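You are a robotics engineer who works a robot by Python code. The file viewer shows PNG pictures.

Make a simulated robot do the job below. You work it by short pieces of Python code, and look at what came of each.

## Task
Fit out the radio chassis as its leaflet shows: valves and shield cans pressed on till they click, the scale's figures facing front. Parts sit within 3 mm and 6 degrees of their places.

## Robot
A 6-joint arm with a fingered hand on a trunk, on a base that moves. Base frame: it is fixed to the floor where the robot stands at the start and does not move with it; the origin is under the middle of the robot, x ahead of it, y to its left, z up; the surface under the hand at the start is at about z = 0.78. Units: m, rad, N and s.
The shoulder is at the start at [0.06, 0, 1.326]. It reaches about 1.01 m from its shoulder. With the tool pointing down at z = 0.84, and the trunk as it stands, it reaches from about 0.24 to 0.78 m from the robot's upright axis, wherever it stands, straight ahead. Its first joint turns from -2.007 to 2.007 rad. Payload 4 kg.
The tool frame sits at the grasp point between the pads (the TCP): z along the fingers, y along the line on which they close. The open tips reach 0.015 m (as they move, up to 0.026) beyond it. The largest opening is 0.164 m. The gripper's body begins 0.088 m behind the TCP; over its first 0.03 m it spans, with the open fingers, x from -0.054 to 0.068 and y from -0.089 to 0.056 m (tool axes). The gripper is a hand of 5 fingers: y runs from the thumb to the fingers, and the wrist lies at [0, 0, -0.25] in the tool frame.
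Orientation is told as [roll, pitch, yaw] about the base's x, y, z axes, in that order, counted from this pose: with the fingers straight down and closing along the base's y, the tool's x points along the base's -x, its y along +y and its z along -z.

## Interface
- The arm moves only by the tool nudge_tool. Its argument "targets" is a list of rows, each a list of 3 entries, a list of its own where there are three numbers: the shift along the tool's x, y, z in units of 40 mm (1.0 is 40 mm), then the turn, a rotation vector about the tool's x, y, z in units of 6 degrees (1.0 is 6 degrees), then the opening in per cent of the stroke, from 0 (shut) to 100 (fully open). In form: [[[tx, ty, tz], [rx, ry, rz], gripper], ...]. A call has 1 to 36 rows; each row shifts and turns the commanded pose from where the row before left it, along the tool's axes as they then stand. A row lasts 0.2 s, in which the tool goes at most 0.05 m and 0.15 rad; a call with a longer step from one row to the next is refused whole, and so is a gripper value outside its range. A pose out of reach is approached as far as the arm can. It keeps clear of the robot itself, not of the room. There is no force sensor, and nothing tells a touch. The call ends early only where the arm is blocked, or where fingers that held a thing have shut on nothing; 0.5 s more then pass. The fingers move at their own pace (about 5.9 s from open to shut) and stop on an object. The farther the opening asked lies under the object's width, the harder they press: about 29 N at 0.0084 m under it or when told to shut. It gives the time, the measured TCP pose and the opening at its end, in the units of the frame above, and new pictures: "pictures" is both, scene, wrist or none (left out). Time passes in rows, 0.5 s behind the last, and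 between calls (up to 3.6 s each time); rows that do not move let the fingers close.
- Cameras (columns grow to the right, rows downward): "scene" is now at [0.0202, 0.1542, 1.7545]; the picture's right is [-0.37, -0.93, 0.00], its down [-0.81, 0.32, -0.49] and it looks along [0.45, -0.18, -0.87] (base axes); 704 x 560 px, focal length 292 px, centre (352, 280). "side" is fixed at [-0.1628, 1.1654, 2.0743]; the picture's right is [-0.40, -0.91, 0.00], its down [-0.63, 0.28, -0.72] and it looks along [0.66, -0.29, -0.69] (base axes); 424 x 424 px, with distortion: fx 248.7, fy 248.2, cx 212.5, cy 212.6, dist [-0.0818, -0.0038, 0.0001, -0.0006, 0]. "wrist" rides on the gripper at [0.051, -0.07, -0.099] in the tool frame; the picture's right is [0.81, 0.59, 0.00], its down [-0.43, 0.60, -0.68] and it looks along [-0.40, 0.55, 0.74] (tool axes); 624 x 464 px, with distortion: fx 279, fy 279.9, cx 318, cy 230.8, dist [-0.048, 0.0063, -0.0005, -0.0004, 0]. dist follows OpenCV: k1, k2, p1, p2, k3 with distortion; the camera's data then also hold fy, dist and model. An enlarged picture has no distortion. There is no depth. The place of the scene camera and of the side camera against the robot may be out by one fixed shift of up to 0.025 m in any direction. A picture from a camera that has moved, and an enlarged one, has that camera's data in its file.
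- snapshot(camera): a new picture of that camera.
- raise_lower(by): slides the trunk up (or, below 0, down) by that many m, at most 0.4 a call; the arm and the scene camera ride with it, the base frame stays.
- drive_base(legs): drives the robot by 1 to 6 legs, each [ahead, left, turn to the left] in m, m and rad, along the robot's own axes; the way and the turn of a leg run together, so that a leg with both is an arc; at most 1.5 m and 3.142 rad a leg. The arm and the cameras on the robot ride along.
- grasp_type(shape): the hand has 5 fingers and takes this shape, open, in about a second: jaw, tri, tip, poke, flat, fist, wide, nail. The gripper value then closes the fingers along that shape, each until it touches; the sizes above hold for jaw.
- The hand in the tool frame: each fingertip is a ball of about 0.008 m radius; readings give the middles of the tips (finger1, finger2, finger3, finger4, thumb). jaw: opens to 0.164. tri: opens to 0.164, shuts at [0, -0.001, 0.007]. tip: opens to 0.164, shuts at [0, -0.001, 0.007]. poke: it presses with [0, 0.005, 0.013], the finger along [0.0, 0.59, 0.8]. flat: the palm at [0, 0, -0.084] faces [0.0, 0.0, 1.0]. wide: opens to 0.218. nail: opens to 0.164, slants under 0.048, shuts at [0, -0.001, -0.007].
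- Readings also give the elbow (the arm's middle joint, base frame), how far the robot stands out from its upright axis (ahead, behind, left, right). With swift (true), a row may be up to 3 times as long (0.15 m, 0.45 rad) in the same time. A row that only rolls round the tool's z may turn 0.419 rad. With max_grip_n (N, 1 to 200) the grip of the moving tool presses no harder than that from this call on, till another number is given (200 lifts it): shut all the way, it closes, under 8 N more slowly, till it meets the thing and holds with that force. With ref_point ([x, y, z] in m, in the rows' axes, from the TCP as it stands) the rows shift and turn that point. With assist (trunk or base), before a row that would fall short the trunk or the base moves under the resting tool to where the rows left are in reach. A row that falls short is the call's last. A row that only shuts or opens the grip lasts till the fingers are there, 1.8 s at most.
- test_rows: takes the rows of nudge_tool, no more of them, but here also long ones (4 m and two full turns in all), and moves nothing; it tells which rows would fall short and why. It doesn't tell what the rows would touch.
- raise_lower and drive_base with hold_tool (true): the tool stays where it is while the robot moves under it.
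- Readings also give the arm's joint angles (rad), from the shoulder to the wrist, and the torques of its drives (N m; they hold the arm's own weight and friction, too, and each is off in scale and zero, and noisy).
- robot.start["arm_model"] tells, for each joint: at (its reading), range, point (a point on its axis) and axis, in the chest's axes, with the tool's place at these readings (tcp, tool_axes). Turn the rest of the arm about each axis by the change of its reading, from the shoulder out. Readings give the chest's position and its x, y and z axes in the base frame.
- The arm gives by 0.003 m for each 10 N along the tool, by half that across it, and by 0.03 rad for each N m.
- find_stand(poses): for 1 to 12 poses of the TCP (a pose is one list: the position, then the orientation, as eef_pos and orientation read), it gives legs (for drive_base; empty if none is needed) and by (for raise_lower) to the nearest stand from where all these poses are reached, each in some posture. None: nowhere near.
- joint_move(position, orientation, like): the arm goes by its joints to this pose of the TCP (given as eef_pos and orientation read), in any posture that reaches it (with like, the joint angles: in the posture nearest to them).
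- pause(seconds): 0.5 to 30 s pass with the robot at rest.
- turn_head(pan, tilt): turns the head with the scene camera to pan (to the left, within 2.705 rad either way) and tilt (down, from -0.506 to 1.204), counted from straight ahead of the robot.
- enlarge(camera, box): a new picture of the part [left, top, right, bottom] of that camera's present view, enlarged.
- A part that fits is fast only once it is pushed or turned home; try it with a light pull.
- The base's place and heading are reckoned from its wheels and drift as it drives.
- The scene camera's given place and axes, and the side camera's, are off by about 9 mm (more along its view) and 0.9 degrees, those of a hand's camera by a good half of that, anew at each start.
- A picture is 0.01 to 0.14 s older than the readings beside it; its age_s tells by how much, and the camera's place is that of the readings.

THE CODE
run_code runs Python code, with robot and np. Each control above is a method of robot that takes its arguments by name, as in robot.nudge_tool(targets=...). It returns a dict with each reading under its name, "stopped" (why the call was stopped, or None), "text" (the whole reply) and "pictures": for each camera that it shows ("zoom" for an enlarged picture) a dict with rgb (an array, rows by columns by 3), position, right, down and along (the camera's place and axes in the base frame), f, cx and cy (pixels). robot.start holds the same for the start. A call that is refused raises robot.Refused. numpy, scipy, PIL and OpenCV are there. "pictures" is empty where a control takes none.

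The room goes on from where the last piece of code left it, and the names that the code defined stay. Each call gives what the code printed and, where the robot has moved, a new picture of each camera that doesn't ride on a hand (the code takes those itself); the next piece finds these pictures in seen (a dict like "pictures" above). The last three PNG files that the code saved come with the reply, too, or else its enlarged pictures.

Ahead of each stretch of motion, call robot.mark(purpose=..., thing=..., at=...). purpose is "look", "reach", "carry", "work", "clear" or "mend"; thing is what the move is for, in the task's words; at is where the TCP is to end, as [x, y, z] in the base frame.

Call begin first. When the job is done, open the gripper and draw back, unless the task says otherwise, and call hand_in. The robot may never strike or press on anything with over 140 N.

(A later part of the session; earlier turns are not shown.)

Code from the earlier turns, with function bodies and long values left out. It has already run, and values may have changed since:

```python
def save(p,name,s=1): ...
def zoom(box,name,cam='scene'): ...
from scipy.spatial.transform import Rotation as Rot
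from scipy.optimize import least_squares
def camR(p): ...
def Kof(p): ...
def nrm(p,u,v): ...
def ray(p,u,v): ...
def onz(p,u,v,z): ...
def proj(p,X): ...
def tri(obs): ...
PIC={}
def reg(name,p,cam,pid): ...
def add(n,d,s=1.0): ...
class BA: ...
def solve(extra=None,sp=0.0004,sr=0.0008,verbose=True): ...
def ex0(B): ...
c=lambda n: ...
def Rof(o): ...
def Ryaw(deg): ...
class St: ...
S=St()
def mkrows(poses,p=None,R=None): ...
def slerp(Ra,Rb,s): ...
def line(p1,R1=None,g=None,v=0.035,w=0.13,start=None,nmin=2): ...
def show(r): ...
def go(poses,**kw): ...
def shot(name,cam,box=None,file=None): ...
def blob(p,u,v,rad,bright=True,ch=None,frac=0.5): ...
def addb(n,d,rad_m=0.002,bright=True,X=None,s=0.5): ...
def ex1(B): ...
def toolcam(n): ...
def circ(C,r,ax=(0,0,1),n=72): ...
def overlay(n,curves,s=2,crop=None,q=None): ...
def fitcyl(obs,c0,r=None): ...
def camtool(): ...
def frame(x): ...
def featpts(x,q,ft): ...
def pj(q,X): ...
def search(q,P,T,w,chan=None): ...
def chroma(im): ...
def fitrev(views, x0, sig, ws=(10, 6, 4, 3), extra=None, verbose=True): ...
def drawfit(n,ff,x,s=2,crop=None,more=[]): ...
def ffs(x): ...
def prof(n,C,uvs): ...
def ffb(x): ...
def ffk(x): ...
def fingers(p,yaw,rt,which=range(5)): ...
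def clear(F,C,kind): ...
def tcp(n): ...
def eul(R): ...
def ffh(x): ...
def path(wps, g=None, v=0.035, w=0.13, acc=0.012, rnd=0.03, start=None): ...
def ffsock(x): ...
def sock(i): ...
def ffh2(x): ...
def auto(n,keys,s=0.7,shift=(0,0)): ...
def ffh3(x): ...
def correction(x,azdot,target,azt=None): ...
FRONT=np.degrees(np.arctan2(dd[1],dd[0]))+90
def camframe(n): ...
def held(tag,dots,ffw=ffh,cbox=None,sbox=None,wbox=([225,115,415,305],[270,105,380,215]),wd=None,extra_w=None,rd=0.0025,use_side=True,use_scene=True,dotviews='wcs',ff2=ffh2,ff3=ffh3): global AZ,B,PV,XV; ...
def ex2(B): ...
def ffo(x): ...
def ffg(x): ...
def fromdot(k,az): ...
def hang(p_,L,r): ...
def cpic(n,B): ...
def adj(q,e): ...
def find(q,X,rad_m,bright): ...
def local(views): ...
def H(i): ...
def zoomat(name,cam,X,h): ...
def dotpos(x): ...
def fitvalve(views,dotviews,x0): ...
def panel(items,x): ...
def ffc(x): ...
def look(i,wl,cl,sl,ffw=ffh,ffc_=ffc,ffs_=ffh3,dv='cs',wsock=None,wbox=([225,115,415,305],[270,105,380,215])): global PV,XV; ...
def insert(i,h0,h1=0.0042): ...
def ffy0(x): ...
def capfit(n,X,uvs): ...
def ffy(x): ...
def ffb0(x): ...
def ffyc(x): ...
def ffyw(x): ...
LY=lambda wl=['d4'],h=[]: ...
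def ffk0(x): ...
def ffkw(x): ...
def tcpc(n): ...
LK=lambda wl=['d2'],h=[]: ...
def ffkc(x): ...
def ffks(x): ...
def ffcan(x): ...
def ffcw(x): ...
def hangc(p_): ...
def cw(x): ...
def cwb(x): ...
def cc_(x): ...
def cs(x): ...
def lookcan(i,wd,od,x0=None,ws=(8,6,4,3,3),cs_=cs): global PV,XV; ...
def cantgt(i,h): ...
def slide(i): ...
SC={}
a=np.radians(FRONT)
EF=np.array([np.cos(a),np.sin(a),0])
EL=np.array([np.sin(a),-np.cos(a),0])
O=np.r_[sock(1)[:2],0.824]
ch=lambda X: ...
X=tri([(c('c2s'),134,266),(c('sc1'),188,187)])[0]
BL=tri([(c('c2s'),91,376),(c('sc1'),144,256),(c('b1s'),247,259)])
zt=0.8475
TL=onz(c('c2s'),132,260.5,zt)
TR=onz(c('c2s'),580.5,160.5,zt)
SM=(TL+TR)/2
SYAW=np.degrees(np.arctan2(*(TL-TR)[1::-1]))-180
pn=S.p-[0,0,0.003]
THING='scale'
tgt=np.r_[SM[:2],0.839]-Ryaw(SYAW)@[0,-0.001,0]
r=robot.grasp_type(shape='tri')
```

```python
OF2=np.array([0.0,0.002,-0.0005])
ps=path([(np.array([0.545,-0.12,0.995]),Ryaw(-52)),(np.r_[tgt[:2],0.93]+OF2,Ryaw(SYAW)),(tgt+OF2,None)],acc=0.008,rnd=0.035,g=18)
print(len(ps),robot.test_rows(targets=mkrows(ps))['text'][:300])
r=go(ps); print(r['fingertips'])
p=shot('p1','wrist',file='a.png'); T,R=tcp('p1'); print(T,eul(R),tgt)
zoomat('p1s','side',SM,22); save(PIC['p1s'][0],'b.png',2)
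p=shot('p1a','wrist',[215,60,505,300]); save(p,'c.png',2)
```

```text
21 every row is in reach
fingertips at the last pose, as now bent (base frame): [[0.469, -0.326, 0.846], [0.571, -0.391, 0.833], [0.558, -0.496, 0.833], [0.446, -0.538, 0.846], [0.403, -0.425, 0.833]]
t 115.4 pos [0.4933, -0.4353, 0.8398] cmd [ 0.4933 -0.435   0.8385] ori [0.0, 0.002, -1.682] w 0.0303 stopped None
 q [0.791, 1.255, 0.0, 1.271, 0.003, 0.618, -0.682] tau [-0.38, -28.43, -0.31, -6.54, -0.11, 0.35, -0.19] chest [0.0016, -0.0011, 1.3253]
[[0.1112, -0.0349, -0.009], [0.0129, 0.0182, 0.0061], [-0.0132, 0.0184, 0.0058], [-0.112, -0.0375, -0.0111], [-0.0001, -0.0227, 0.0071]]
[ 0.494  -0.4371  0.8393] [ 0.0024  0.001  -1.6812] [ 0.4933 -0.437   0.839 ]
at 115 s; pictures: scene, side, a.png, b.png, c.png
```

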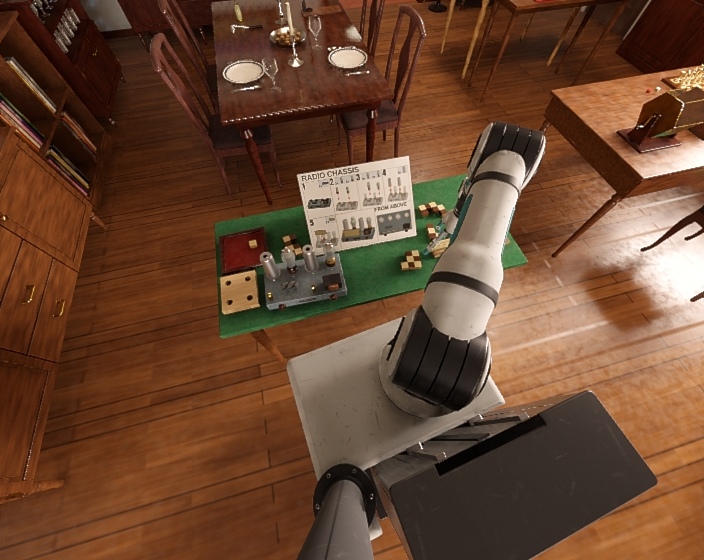

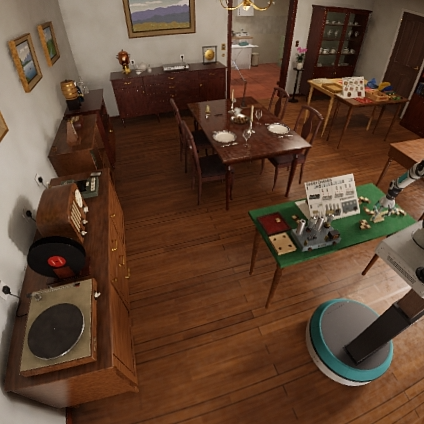

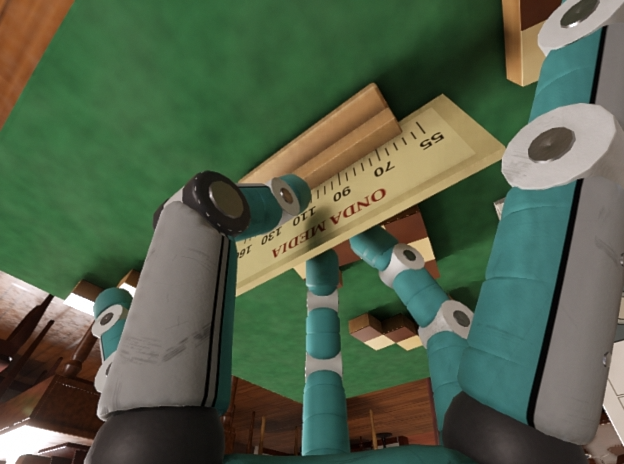

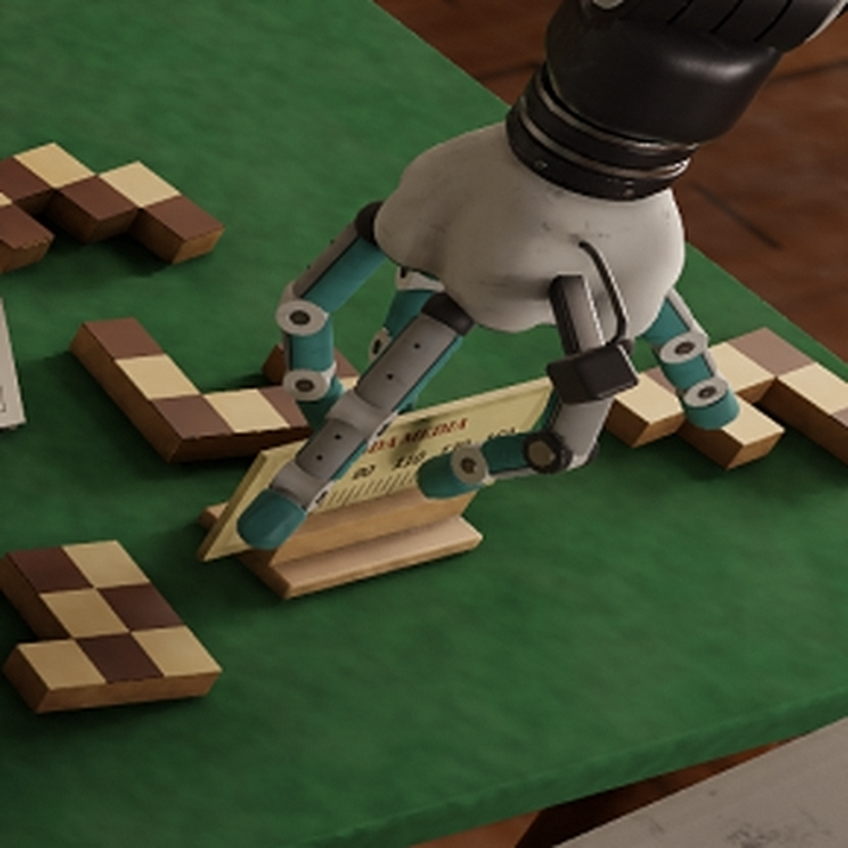

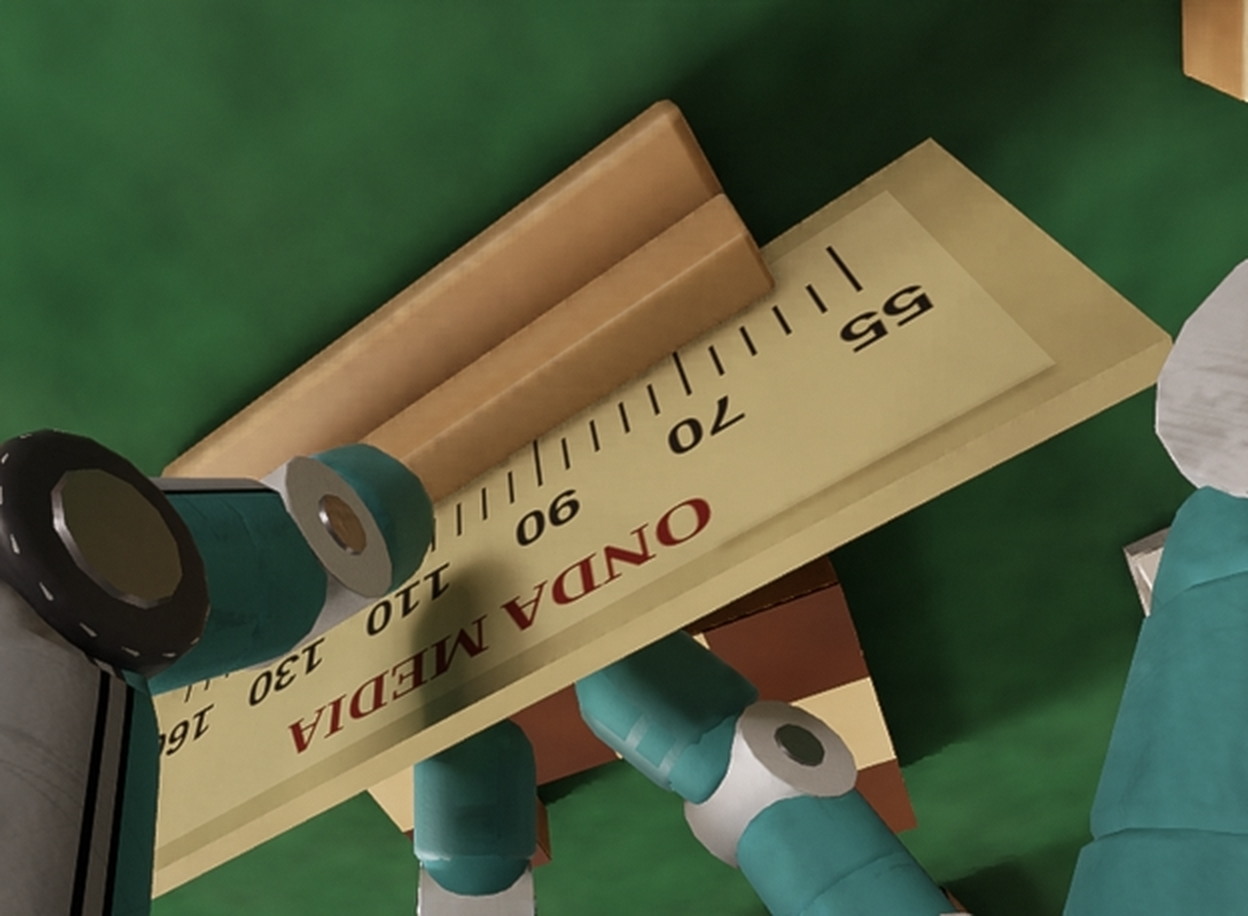

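```python
def pframe(x):
    # x: bottom middle, tilt about world x,y, front azimuth ; local axes (front, left, up)
    a=x[5]; Rz=np.array([[np.cos(a),np.sin(a),0],[np.sin(a),-np.cos(a),0],[0,0,1]]).T
    return np.array(x[:3]),Rot.from_rotvec([x[3],x[4],0]).as_matrix()@Rz
_fp=featpts
def featpts(x,q,ft):
    if ft[0]!='e': return _fp(x,q,ft)
    C,R=pframe(x); A=np.array(ft[1],float); B_=np.array(ft[2],float); s=np.linspace(0,1,ft[3])[:,None]
    return (A+(B_-A)*s)@R.T+C,np.tile((B_-A)/np.linalg.norm(B_-A),(len(s),1))@R.T
def edges(x,bot=None,left=None,right=None,topb=None,topf=None,leftb=None,rightb=None):
    hl,hh,ht=x[6]/2,x[7],x[8]/2; out=[]
    for a,b in bot or []: out.append(('e',(ht,a,0),(ht,b,0),14))
    for a,b in left or []: out.append(('e',(ht,hl,a),(ht,hl,b),14))
    for a,b in leftb or []: out.append(('e',(-ht,hl,a),(-ht,hl,b),14))
    for a,b in right or []: out.append(('e',(ht,-hl,a),(ht,-hl,b),14))
    for a,b in rightb or []: out.append(('e',(-ht,-hl,a),(-ht,-hl,b),14))
    for a,b in topb or []: out.append(('e',(-ht,a,hh),(-ht,b,hh),14))
    for a,b in topf or []: out.append(('e',(ht,a,hh),(ht,b,hh),14))
    return out
pw=lambda x:edges(x,bot=[(.05,.073)],left=[(.003,.057)],topb=[(-.04,.0),(.0,.07)],topf=[(-.04,.07)])
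pc=lambda x:edges(x,bot=[(.057,.073),(-.073,-.062)],leftb=[(.003,.057)],right=[(.003,.057)],topb=[(-.07,.07)])
pb1=lambda x:edges(x,bot=[(.052,.073)],leftb=[(.003,.035)],left=[(.003,.035)])
x0=np.r_[SM[:2],0.7873,0,0,np.radians(SYAW+270),.150,.060,.004]
XP=fitrev([('c2s',pc),('sc1',pc)],x0,[.003]*3+[.03,.03,.03,.001,.001,.0001],ws=(6,4,3,3))
xw=fitrev([('p1a',pw)],np.r_[XP[:6],.15,.06,.004],[.003,.003,.0005,.003,.02,.02,.00001,.0001,.0003],ws=(12,8,5,4,3))
drawfit('p1a',pw,xw,2).save('a.png'); drawfit('c2s',pc,XP,1).save('b.png')
for x_ in(XP,xw):
    C,Rq=pframe(x_); print('grip point in tool',R.T@(C+Rq[:,2]*0.045-T),'front in tool',R.T@Rq[:,0])
```

```text
fit [ 0.4922 -0.4371  0.7865  0.0035  0.0061  3.0302  0.152   0.0611  0.004 ] 
 sd [0.0003 0.0003 0.0005 0.0062 0.0058 0.0033 0.0006 0.0007 0.0001] 
 res [(14, 0.0), (14, 0.24), (14, 0.02), (14, 0.0), (14, 0.13), (14, 0.25), (14, 0.5), (14, 0.01), (14, 0.01), (14, 0.25)]
fit [ 0.4909 -0.4395  0.7866 -0.003   0.0281  3.0253  0.15    0.06    0.0044] 
 sd [0.0003 0.0001 0.0005 0.0052 0.0055 0.0052 0.     0.0001 0.0001] 
 res [(11, 0.17), (12, 0.24), (14, 0.0), (14, 0.01), (14, 0.02)]
grip point in tool [-0.0003 -0.0015  0.0078] front in tool [ 0.001  -1.     -0.0089]
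grip point in tool [-0.0024 -0.0016  0.0077] front in tool [ 0.0061 -0.9995 -0.0299]
at 115 s; pictures: a.png, b.png
```

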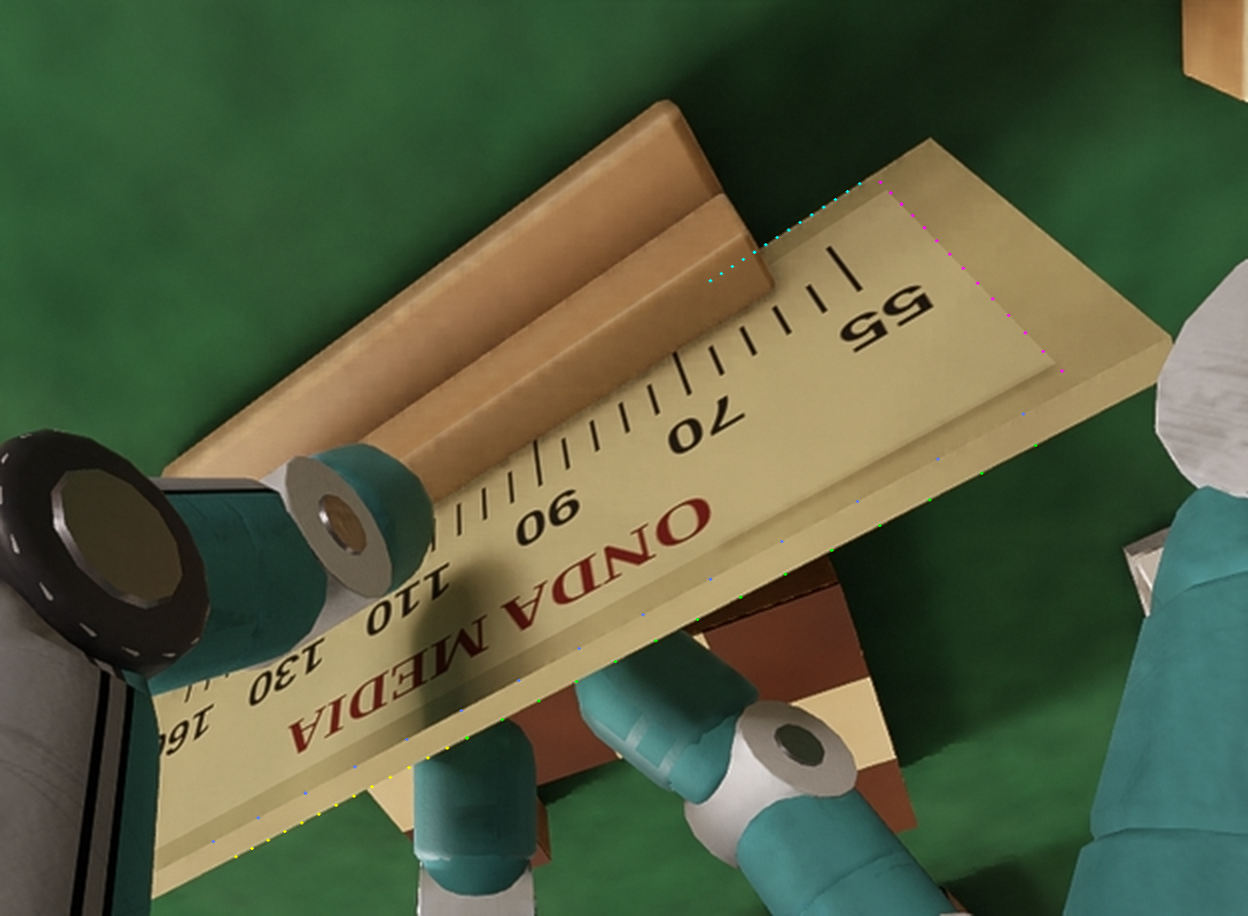

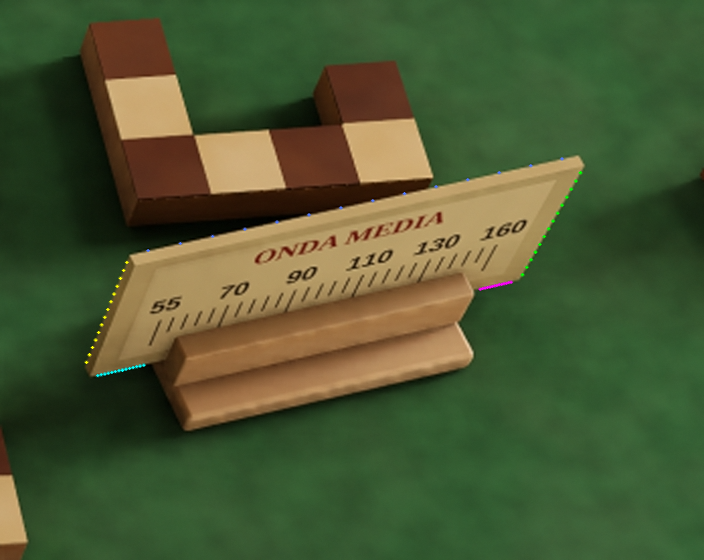

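```python
def corner(x,k):
    C,R_=pframe(x); return C+R_@[(1 if k[2]=='f' else -1)*x[8]/2,(1 if k[1]=='L' else -1)*x[6]/2,x[7] if k[0]=='T' else 0]
def cornerfit(obs,x0,sig):
    Q=[(c(n),k,np.array(uv)) for n,k,uv in obs]; x0=np.array(x0); sig=np.array(sig)
    s=least_squares(lambda y:np.concatenate([proj(q,corner(y,k))-uv for q,k,uv in Q]+[(y-x0)/sig]),x0,x_scale=.001); print(s.x,s.fun[:2*len(Q)].round(1)); return s.x
print(tri([(c('p1a'),465,69),(c('b1s'),247,259)]),tri([(c('p1a'),465,69),(c('c2s'),91,376),(c('sc1'),144,256)]),tri([(c('p1a'),586,170.5),(c('c2s'),134,266),(c('sc1'),188,187)]))
xi=cornerfit([('p1a','BLf',(465,69)),('p1a','TLf',(586,170.5))],XP,[.004,.004,.002,.003,.02,.02,.00001,.002,.00001])
xw=fitrev([('p1a',pw),('c2s',pc),('sc1',pc),('b1s',pb1)],xi,[.003,.003,.002,.003,.03,.02,.003,.003,.0003],ws=(12,8,5,4,3))
drawfit('p1a',pw,xw,2).save('a.png'); drawfit('c2s',pc,xw,1).save('b.png'); drawfit('p1s',pc,xw,2).save('c.png')
C,Rq=pframe(xw); print('grip point in tool',R.T@(C+Rq[:,2]*0.045-T),'front in tool',R.T@Rq[:,0])
```

```text
(array([ 0.4963, -0.3574,  0.7908]), [2.451057796634452e-05, 2.451057796618171e-05]) (array([ 0.4963, -0.3582,  0.791 ]), [0.0007050549356346517, 0.0015897768185978523, 0.0010649447500519597]) (array([ 0.4963, -0.3579,  0.852 ]), [0.0004728397548019159, 0.0006629926900418759, 0.0005843758344550854])
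[ 0.4917 -0.4326  0.787   0.0026  0.0015  3.0319  0.152   0.0621  0.004 ] [ 0.3 -0.2 -0.2  0.1]
fit [ 0.4902 -0.4343  0.7869  0.0025  0.0037  3.0325  0.1565  0.0654  0.    ] 
 sd [0.0001 0.0001 0.0002 0.002  0.0033 0.0013 0.0003 0.0003 0.0001] 
 res [(13, 2.55), (14, 0.31), (14, 0.2), (14, 0.15), (14, 0.02), (14, 0.72), (14, 0.02), (14, 2.15), (14, 0.04), (11, 3.11), (14, 0.24), (14, 0.76), (14, 2.5), (14, 0.04), (14, 1.3), (14, 0.01), (13, 0.18), (13, 0.14)]
grip point in tool [ 0.0023 -0.0039  0.0074] front in tool [-0.0013 -1.     -0.0064]
at 115 s; pictures: a.png, b.png, c.png
```

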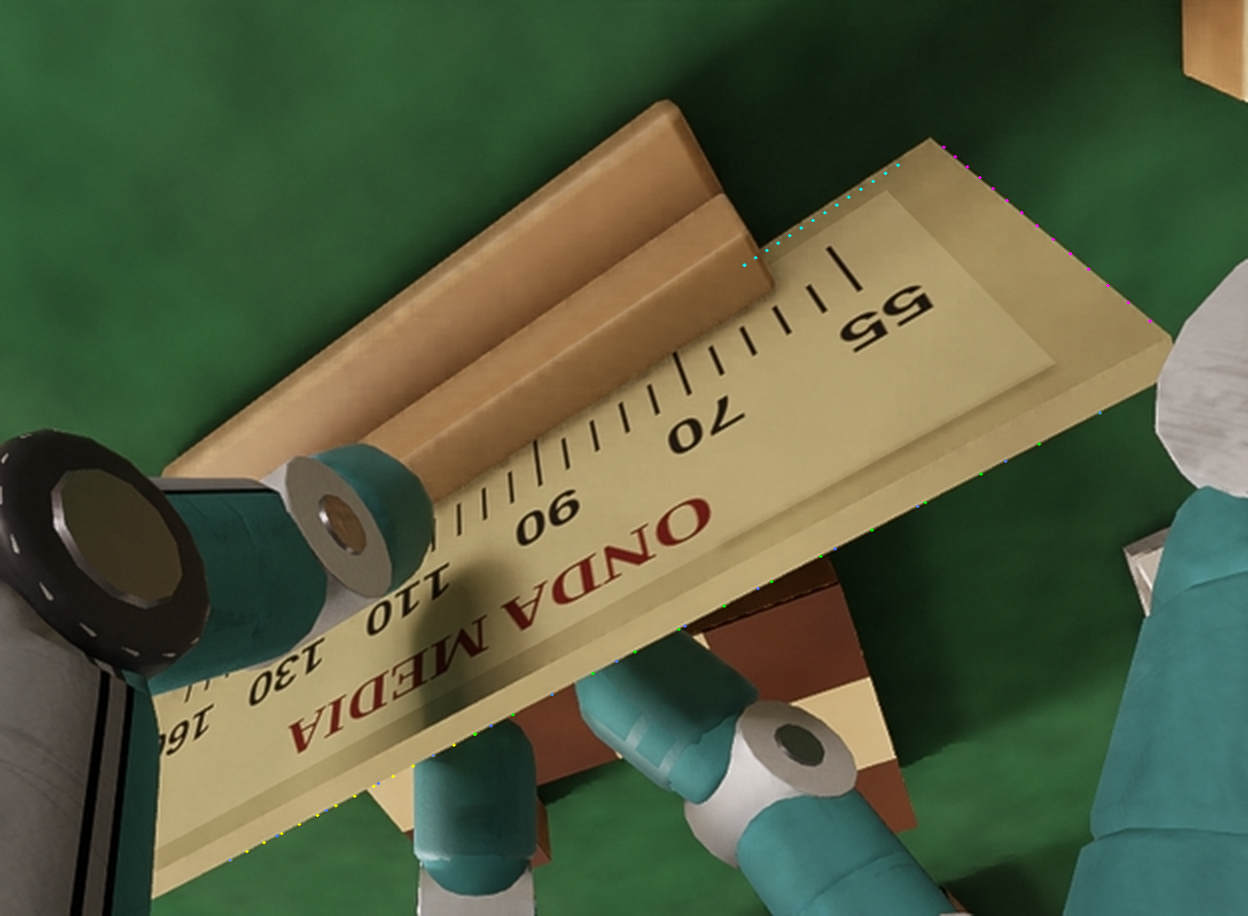

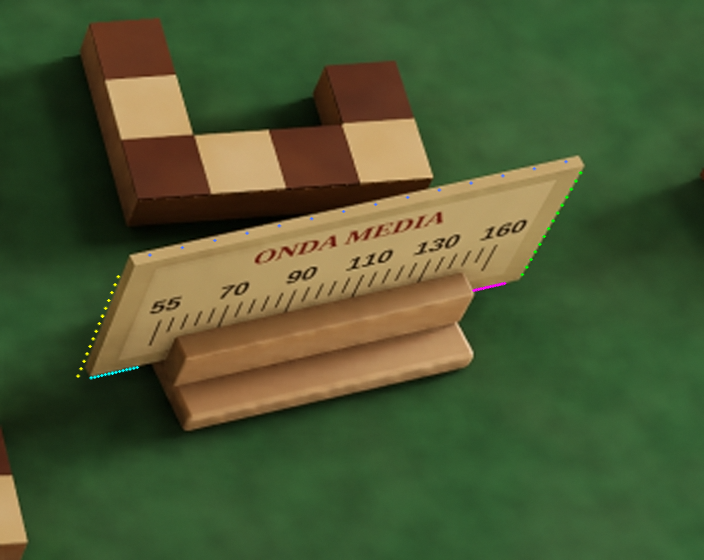

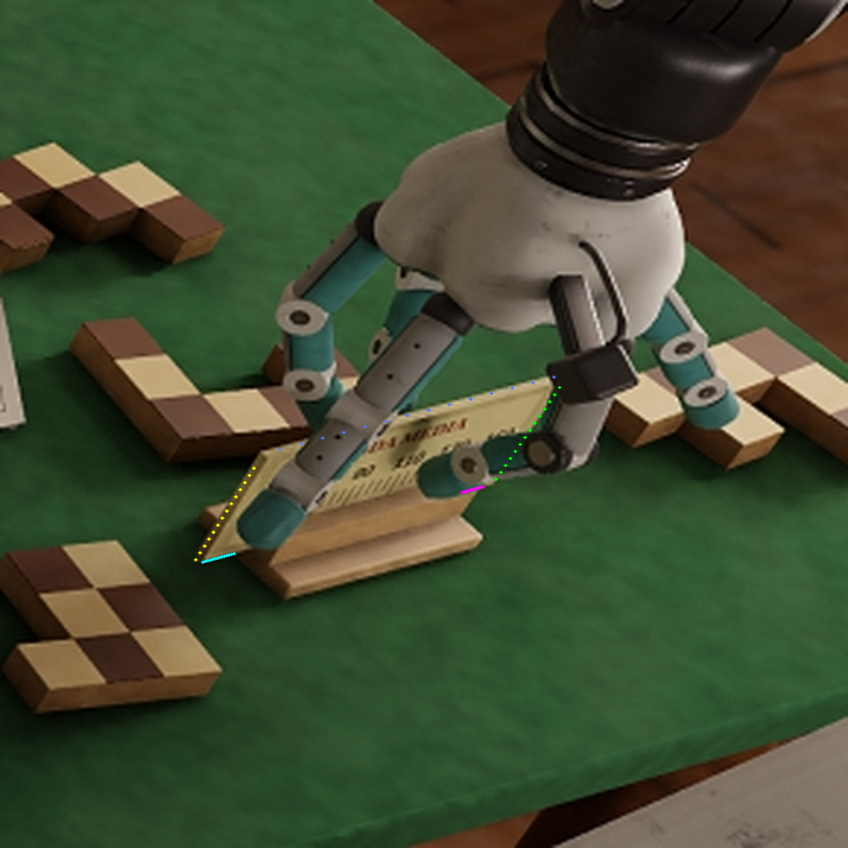

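```python
pw=lambda x:edges(x,bot=[(.052,.073)],left=[(.003,.057)],topb=[(-.04,.0),(.0,.07)])
xi=cornerfit([('p1a','BLf',(465,69)),('p1a','TLf',(586,170.5)),('b1s','BLf',(247,259)),('b1s','BLb',(246.5,283))],np.r_[XP[:2],.7908,0,0,XP[5],.15,.06,.004],[.004,.004,.002,.003,.02,.005,.00001,.001,.001])
xw=fitrev([('p1a',pw),('b1s',pb1)],xi,[.003,.003,.002,.003,.03,.02,.00001,.001,.0003],ws=(5,4,3))
print('length',np.linalg.norm(onz(c('c2s'),132,260.5,xw[2]+xw[7])-onz(c('c2s'),580.5,160.5,xw[2]+xw[7])))
drawfit('p1a',pw,xw,1).save('a.png')
C,Rq=pframe(xw); gp=R.T@(C+Rq[:,2]*0.042-T); print('grip point in tool',gp,'front in tool',R.T@Rq[:,0])
```

```text
[ 0.4899 -0.4322  0.7908 -0.0003  0.007   3.0307  0.15    0.0603  0.004 ] [-0.1 -0.2 -0.1 -0.   0.2  0.1 -0.3  0. ]
fit [ 0.4897 -0.4321  0.7908 -0.0002 -0.001   3.0306  0.15    0.0604  0.004 ] 
 sd [0.0002 0.0001 0.0002 0.0019 0.0028 0.0022 0.     0.0003 0.0001] 
 res [(14, 0.23), (14, 0.01), (14, 0.02), (14, 0.01), (14, 0.02), (14, 0.02), (14, 0.02)]
length 0.1507579456489649
grip point in tool [ 0.0045 -0.0049  0.0066] front in tool [ 0.0006 -1.     -0.0014]
at 115 s; pictures: a.png
```

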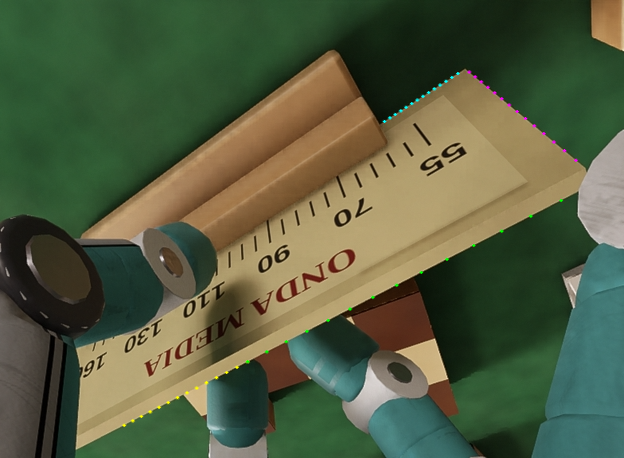

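```python
d=R@np.r_[gp[:2]-[0,-0.0012],0]; pg=S.p+np.r_[d[:2],0]; print(d)
r=go([((S.p+pg)/2,S.R,15),(pg,S.R,12),(pg,S.R,0),(pg,S.R,0),(pg,S.R,0)],max_grip_n=14); print(r['fingertips'])
p=shot('p2a','wrist',[215,60,505,300]); T,R=tcp('p2a')
x2=fitrev([('p2a',pw)],xw,[.003,.003,.0005,.01,.05,.05,.00001,.00001,.00001],ws=(14,10,6,4,3))
drawfit('p2a',pw,x2,2).save('a.png')
zoomat('p2s','side',SM,22); save(PIC['p2s'][0],'b.png',2)
C,Rq=pframe(x2); print('grip point in tool',R.T@(C+Rq[:,2]*0.042-T),'front in tool',R.T@Rq[:,0])
```

```text
[-0.0032  0.0049 -0.    ]
t 118.3 pos [0.4904, -0.4298, 0.84] cmd [ 0.4901 -0.4301  0.8385] ori [0.0, 0.002, -1.682] w 0.0001 stopped None
 q [0.787, 1.241, 0.0, 1.3, 0.005, 0.602, -0.681] tau [-0.55, -28.26, -0.18, -6.22, -0.11, 0.3, -0.17] chest [0.0016, -0.0012, 1.3253]
[[0.0989, -0.0325, -0.0004], [0.0063, 0.0082, 0.0069], [-0.0055, 0.0086, 0.0072], [-0.0982, -0.0322, 0.0005], [-0.0007, -0.007, 0.0065]]
fit [ 0.4895 -0.4317  0.7908 -0.0051 -0.0043  3.0273  0.15    0.0604  0.004 ] 
 sd [0.0003 0.0001 0.0005 0.004  0.0052 0.0044 0.     0.     0.    ] 
 res [(14, 0.01), (13, 0.03), (12, 0.05), (14, 0.05)]
grip point in tool [-0.0001 -0.0018  0.0067] front in tool [ 0.0026 -1.      0.0036]
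at 118 s; pictures: scene, side, a.png, b.png
```

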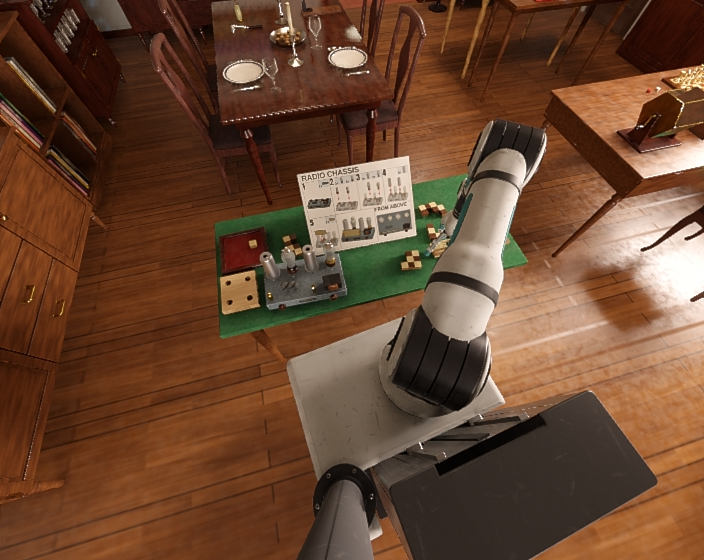

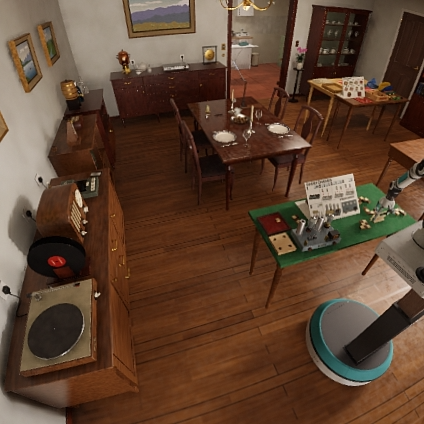

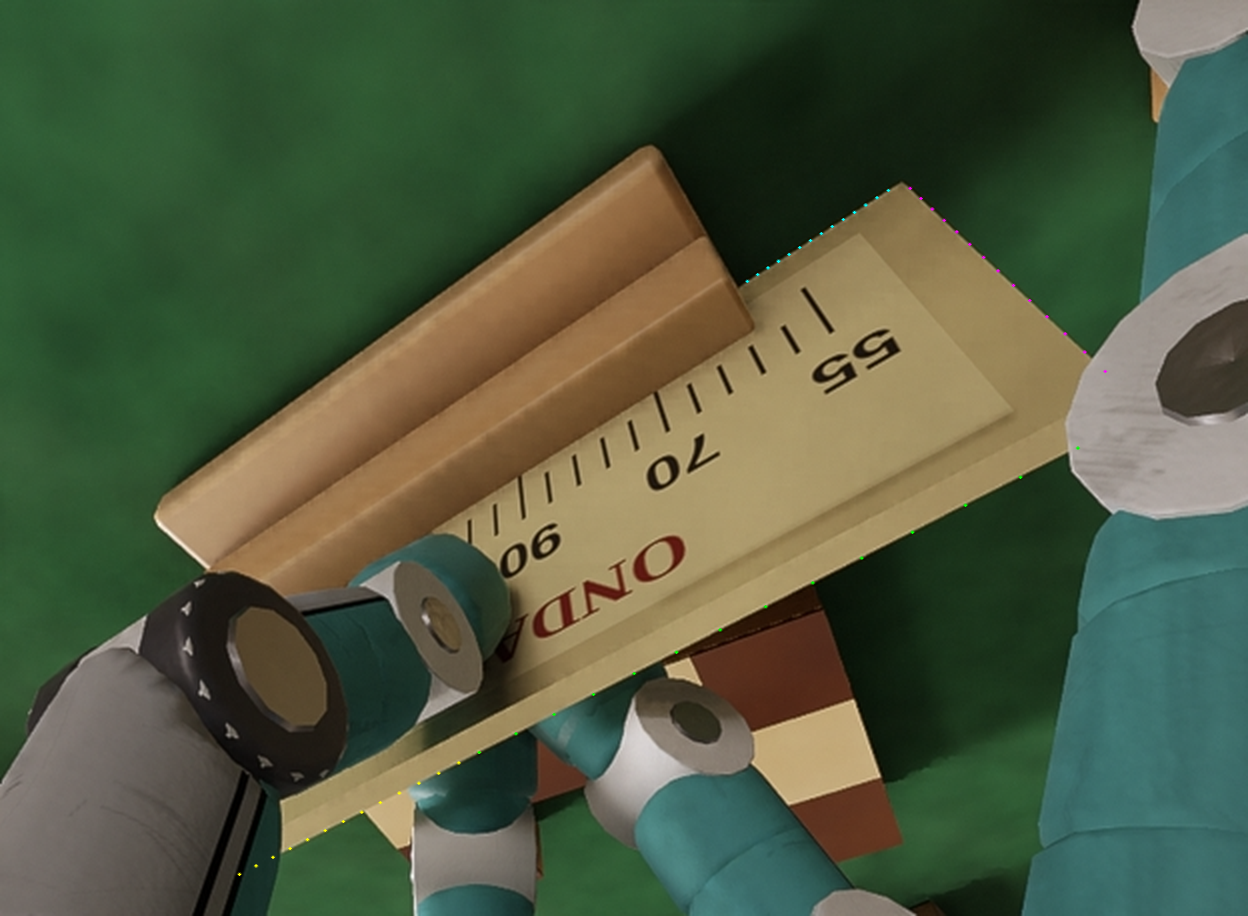

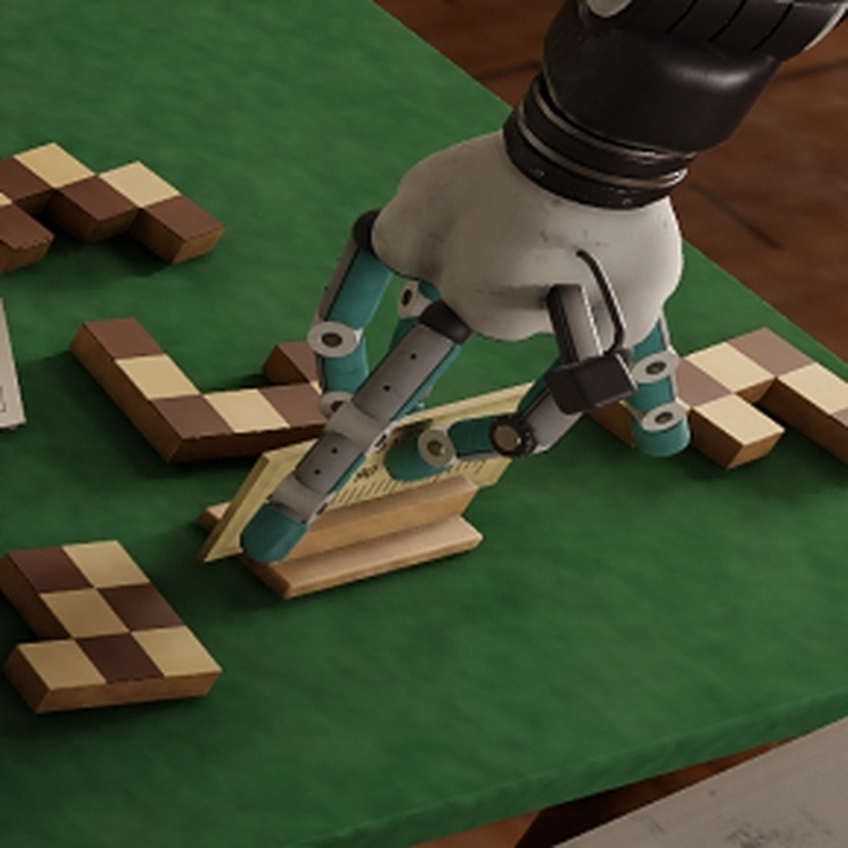

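```python
print('transformer',[ch(tri([(c('zk'),*a_),(c('w0a'),*b_)])[0]) for a_,b_ in[((517,225),(360,263)),((533,305),(431,240)),((677,281),(406,168))]])
SLOT=O+EF*0.1042+EL*(-0.061); print(SLOT)
def pcorr(x,target,k=1.0):
    C,Rq=pframe(x); _,Rt=pframe(np.r_[0,0,0,x[3]*(1-k),x[4]*(1-k),np.radians(FRONT)]); dR=Rt@Rq.T
    return np.array(target)+dR@(S.p-C),dR@S.R
ph,Rh=pcorr(x2,SLOT+[0,0,0.055],0); ph=ph+[0.0015,-0.002,0]
robot.mark(purpose='carry',thing='scale',at=list(map(float,ph-[0,0,0.055])))
ps=path([(np.r_[S.p[:2],0.90],None),(np.r_[S.p[0],-0.25,0.965],None),(np.r_[ph[:2],0.965],Rh),(ph,None)],v=0.032,acc=0.006,rnd=0.025)
print(len(ps),ph,eul(Rh))
r=go(ps); print(r['fingertips'])
shot('p3','wrist',file='a.png'); zoomat('p3c','scene',SLOT+[0,0,.05],36); zoomat('p3s','side',SLOT+[0,0,.05],20); save(PIC['p3c'][0],'b.png',2); save(PIC['p3s'][0],'c.png',2)
```

```text
transformer [array([ 0.0714, -0.1708,  0.0397]), array([ 0.1095, -0.1712,  0.0389]), array([ 0.1113, -0.2309,  0.0393])]
[0.4902 0.1749 0.824 ]
28 [0.4925 0.1744 0.9267] [ 0.0002  0.0002 -1.732 ]
t 125.0 pos [0.4923, 0.1738, 0.9287] cmd [0.4925 0.1744 0.9267] ori [-0.005, 0.001, -1.729] w 0.0001 stopped None
 q [-0.379, 0.805, 0.0, 1.965, 0.014, 0.372, 0.525] tau [-0.28, -22.99, -0.27, -4.23, -0.01, 0.19, -0.23] chest [0.0021, 0.0008, 1.3255]
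[[0.089, -0.0295, 0.0056], [0.0056, 0.0075, 0.0069], [-0.0055, 0.0086, 0.0072], [-0.0892, -0.0293, 0.0044], [-0.0007, -0.007, 0.0065]]
at 125 s; pictures: scene, side, a.png, b.png, c.png
```

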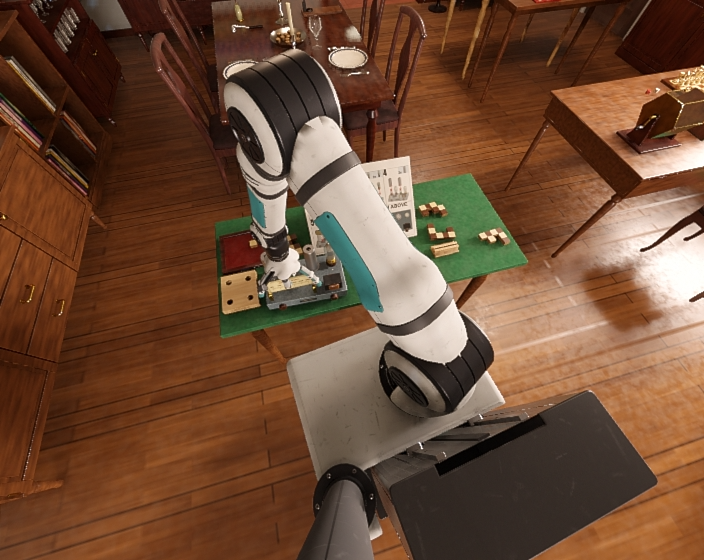

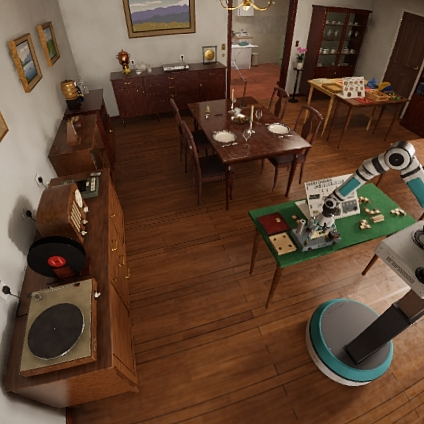

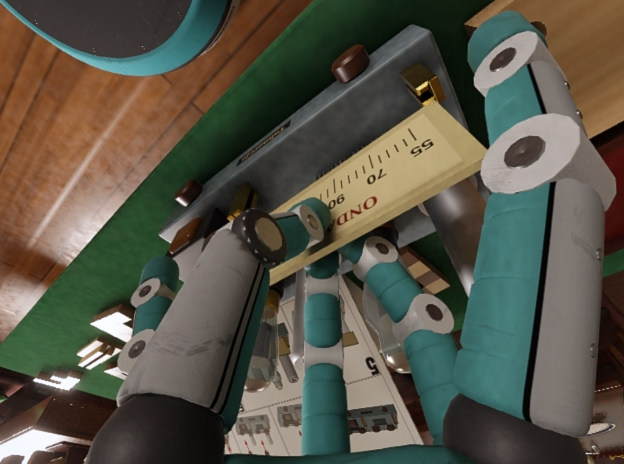

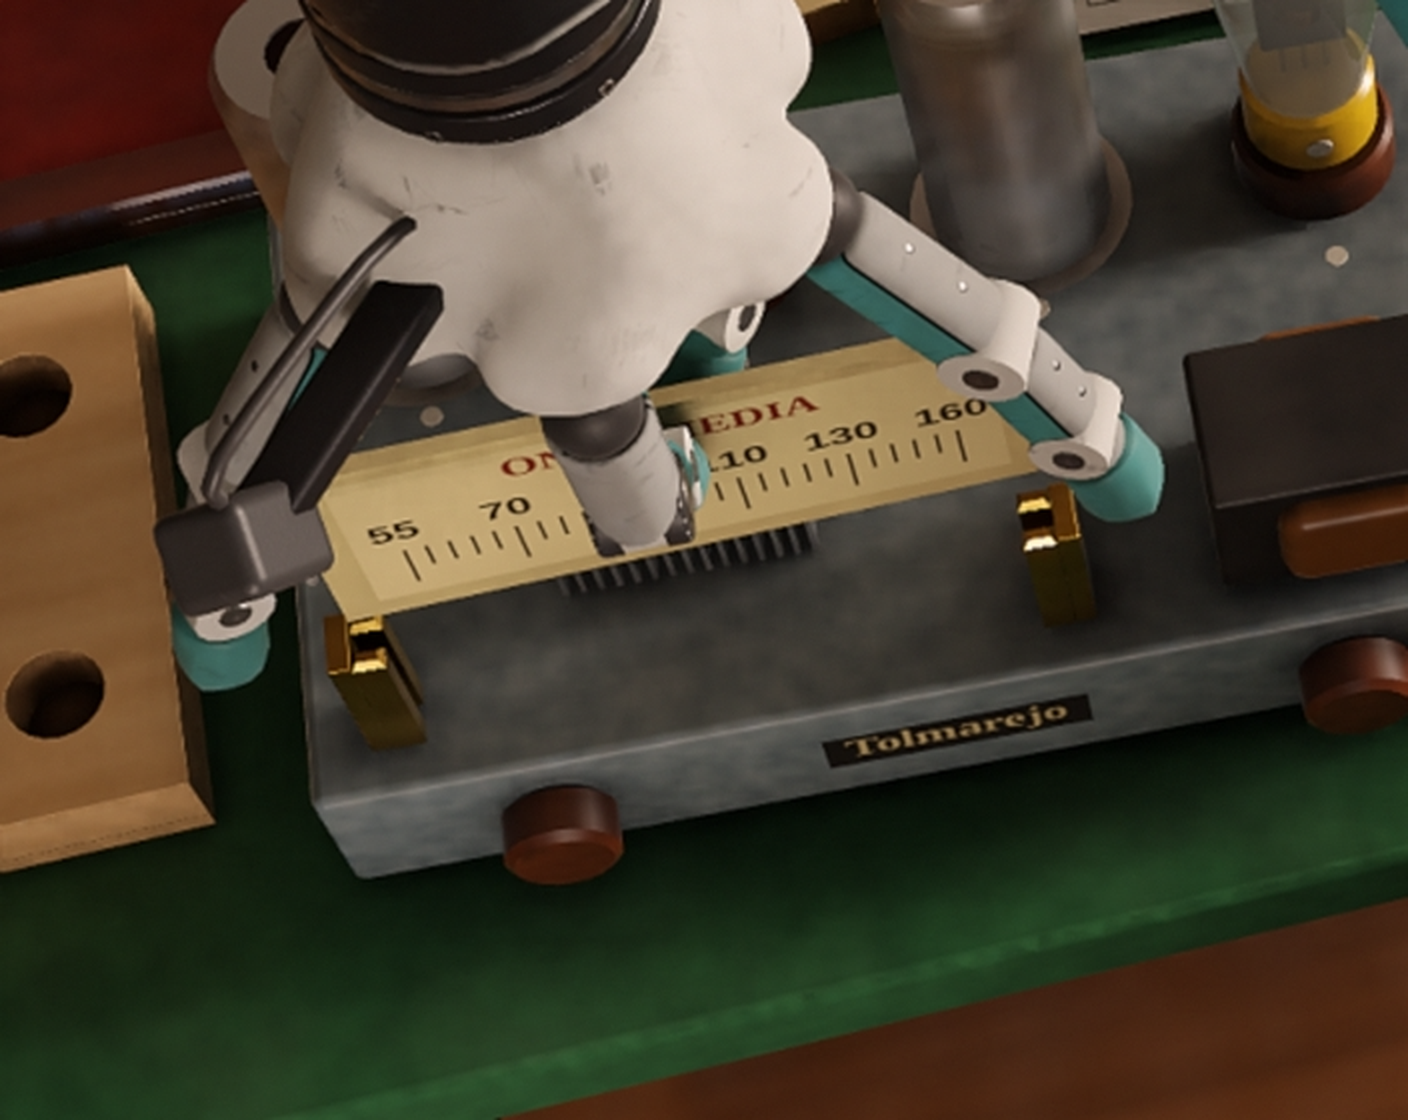

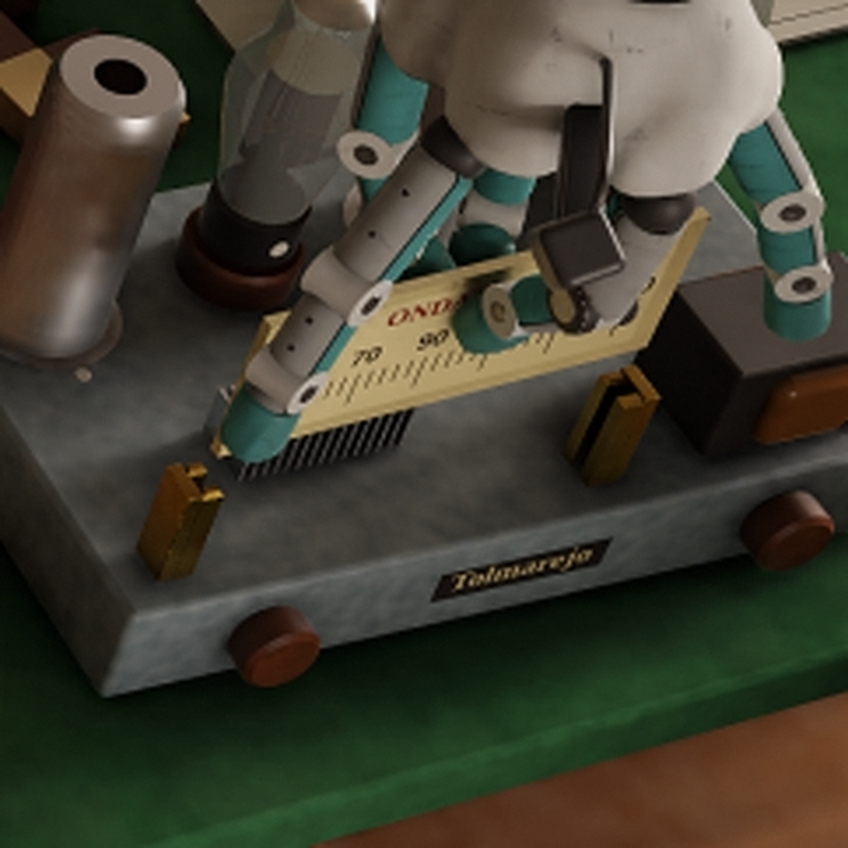

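```python
save(shot('p3l','wrist',[375,50,475,130]),'a.png',2); save(shot('p3r','wrist',[190,160,294,238]),'b.png',1); shot('p3a','wrist',[215,60,505,300])
local([('p3c',['d1','d4'])]); local([('p3s',['d1'])])
for a_,b_ in zip([(283,314),(324,277),(324,353),(449,252),(343,377),(468,278)],[(163,80),(219,23),(246,195),(410,38),(296,268),(458,114)]):
    X,e=tri([(c('k2p'),*a_),(c('y1p'),*b_)]); print(ch(X),round(e[0],4))
```

```text
local ('scene', 53) [ 0.0001  0.     -0.0001 -0.0001  0.      0.0003] {'d1': 0.6, 'd4': 0.7}
local ('side', 53) [ 0.      0.      0.      0.     -0.0001  0.0001] {'d1': 0.0}
[0.0975 0.0081 0.0391] 0.0003
[0.1023 0.0081 0.0388] 0.0002
[0.0978 0.0154 0.0402] 0.0003
[0.1115 0.0154 0.0401] 0.0002
[0.0978 0.0202 0.04  ] 0.0002
[0.1116 0.02   0.0401] 0.0003
at 125 s; pictures: a.png, b.png
```

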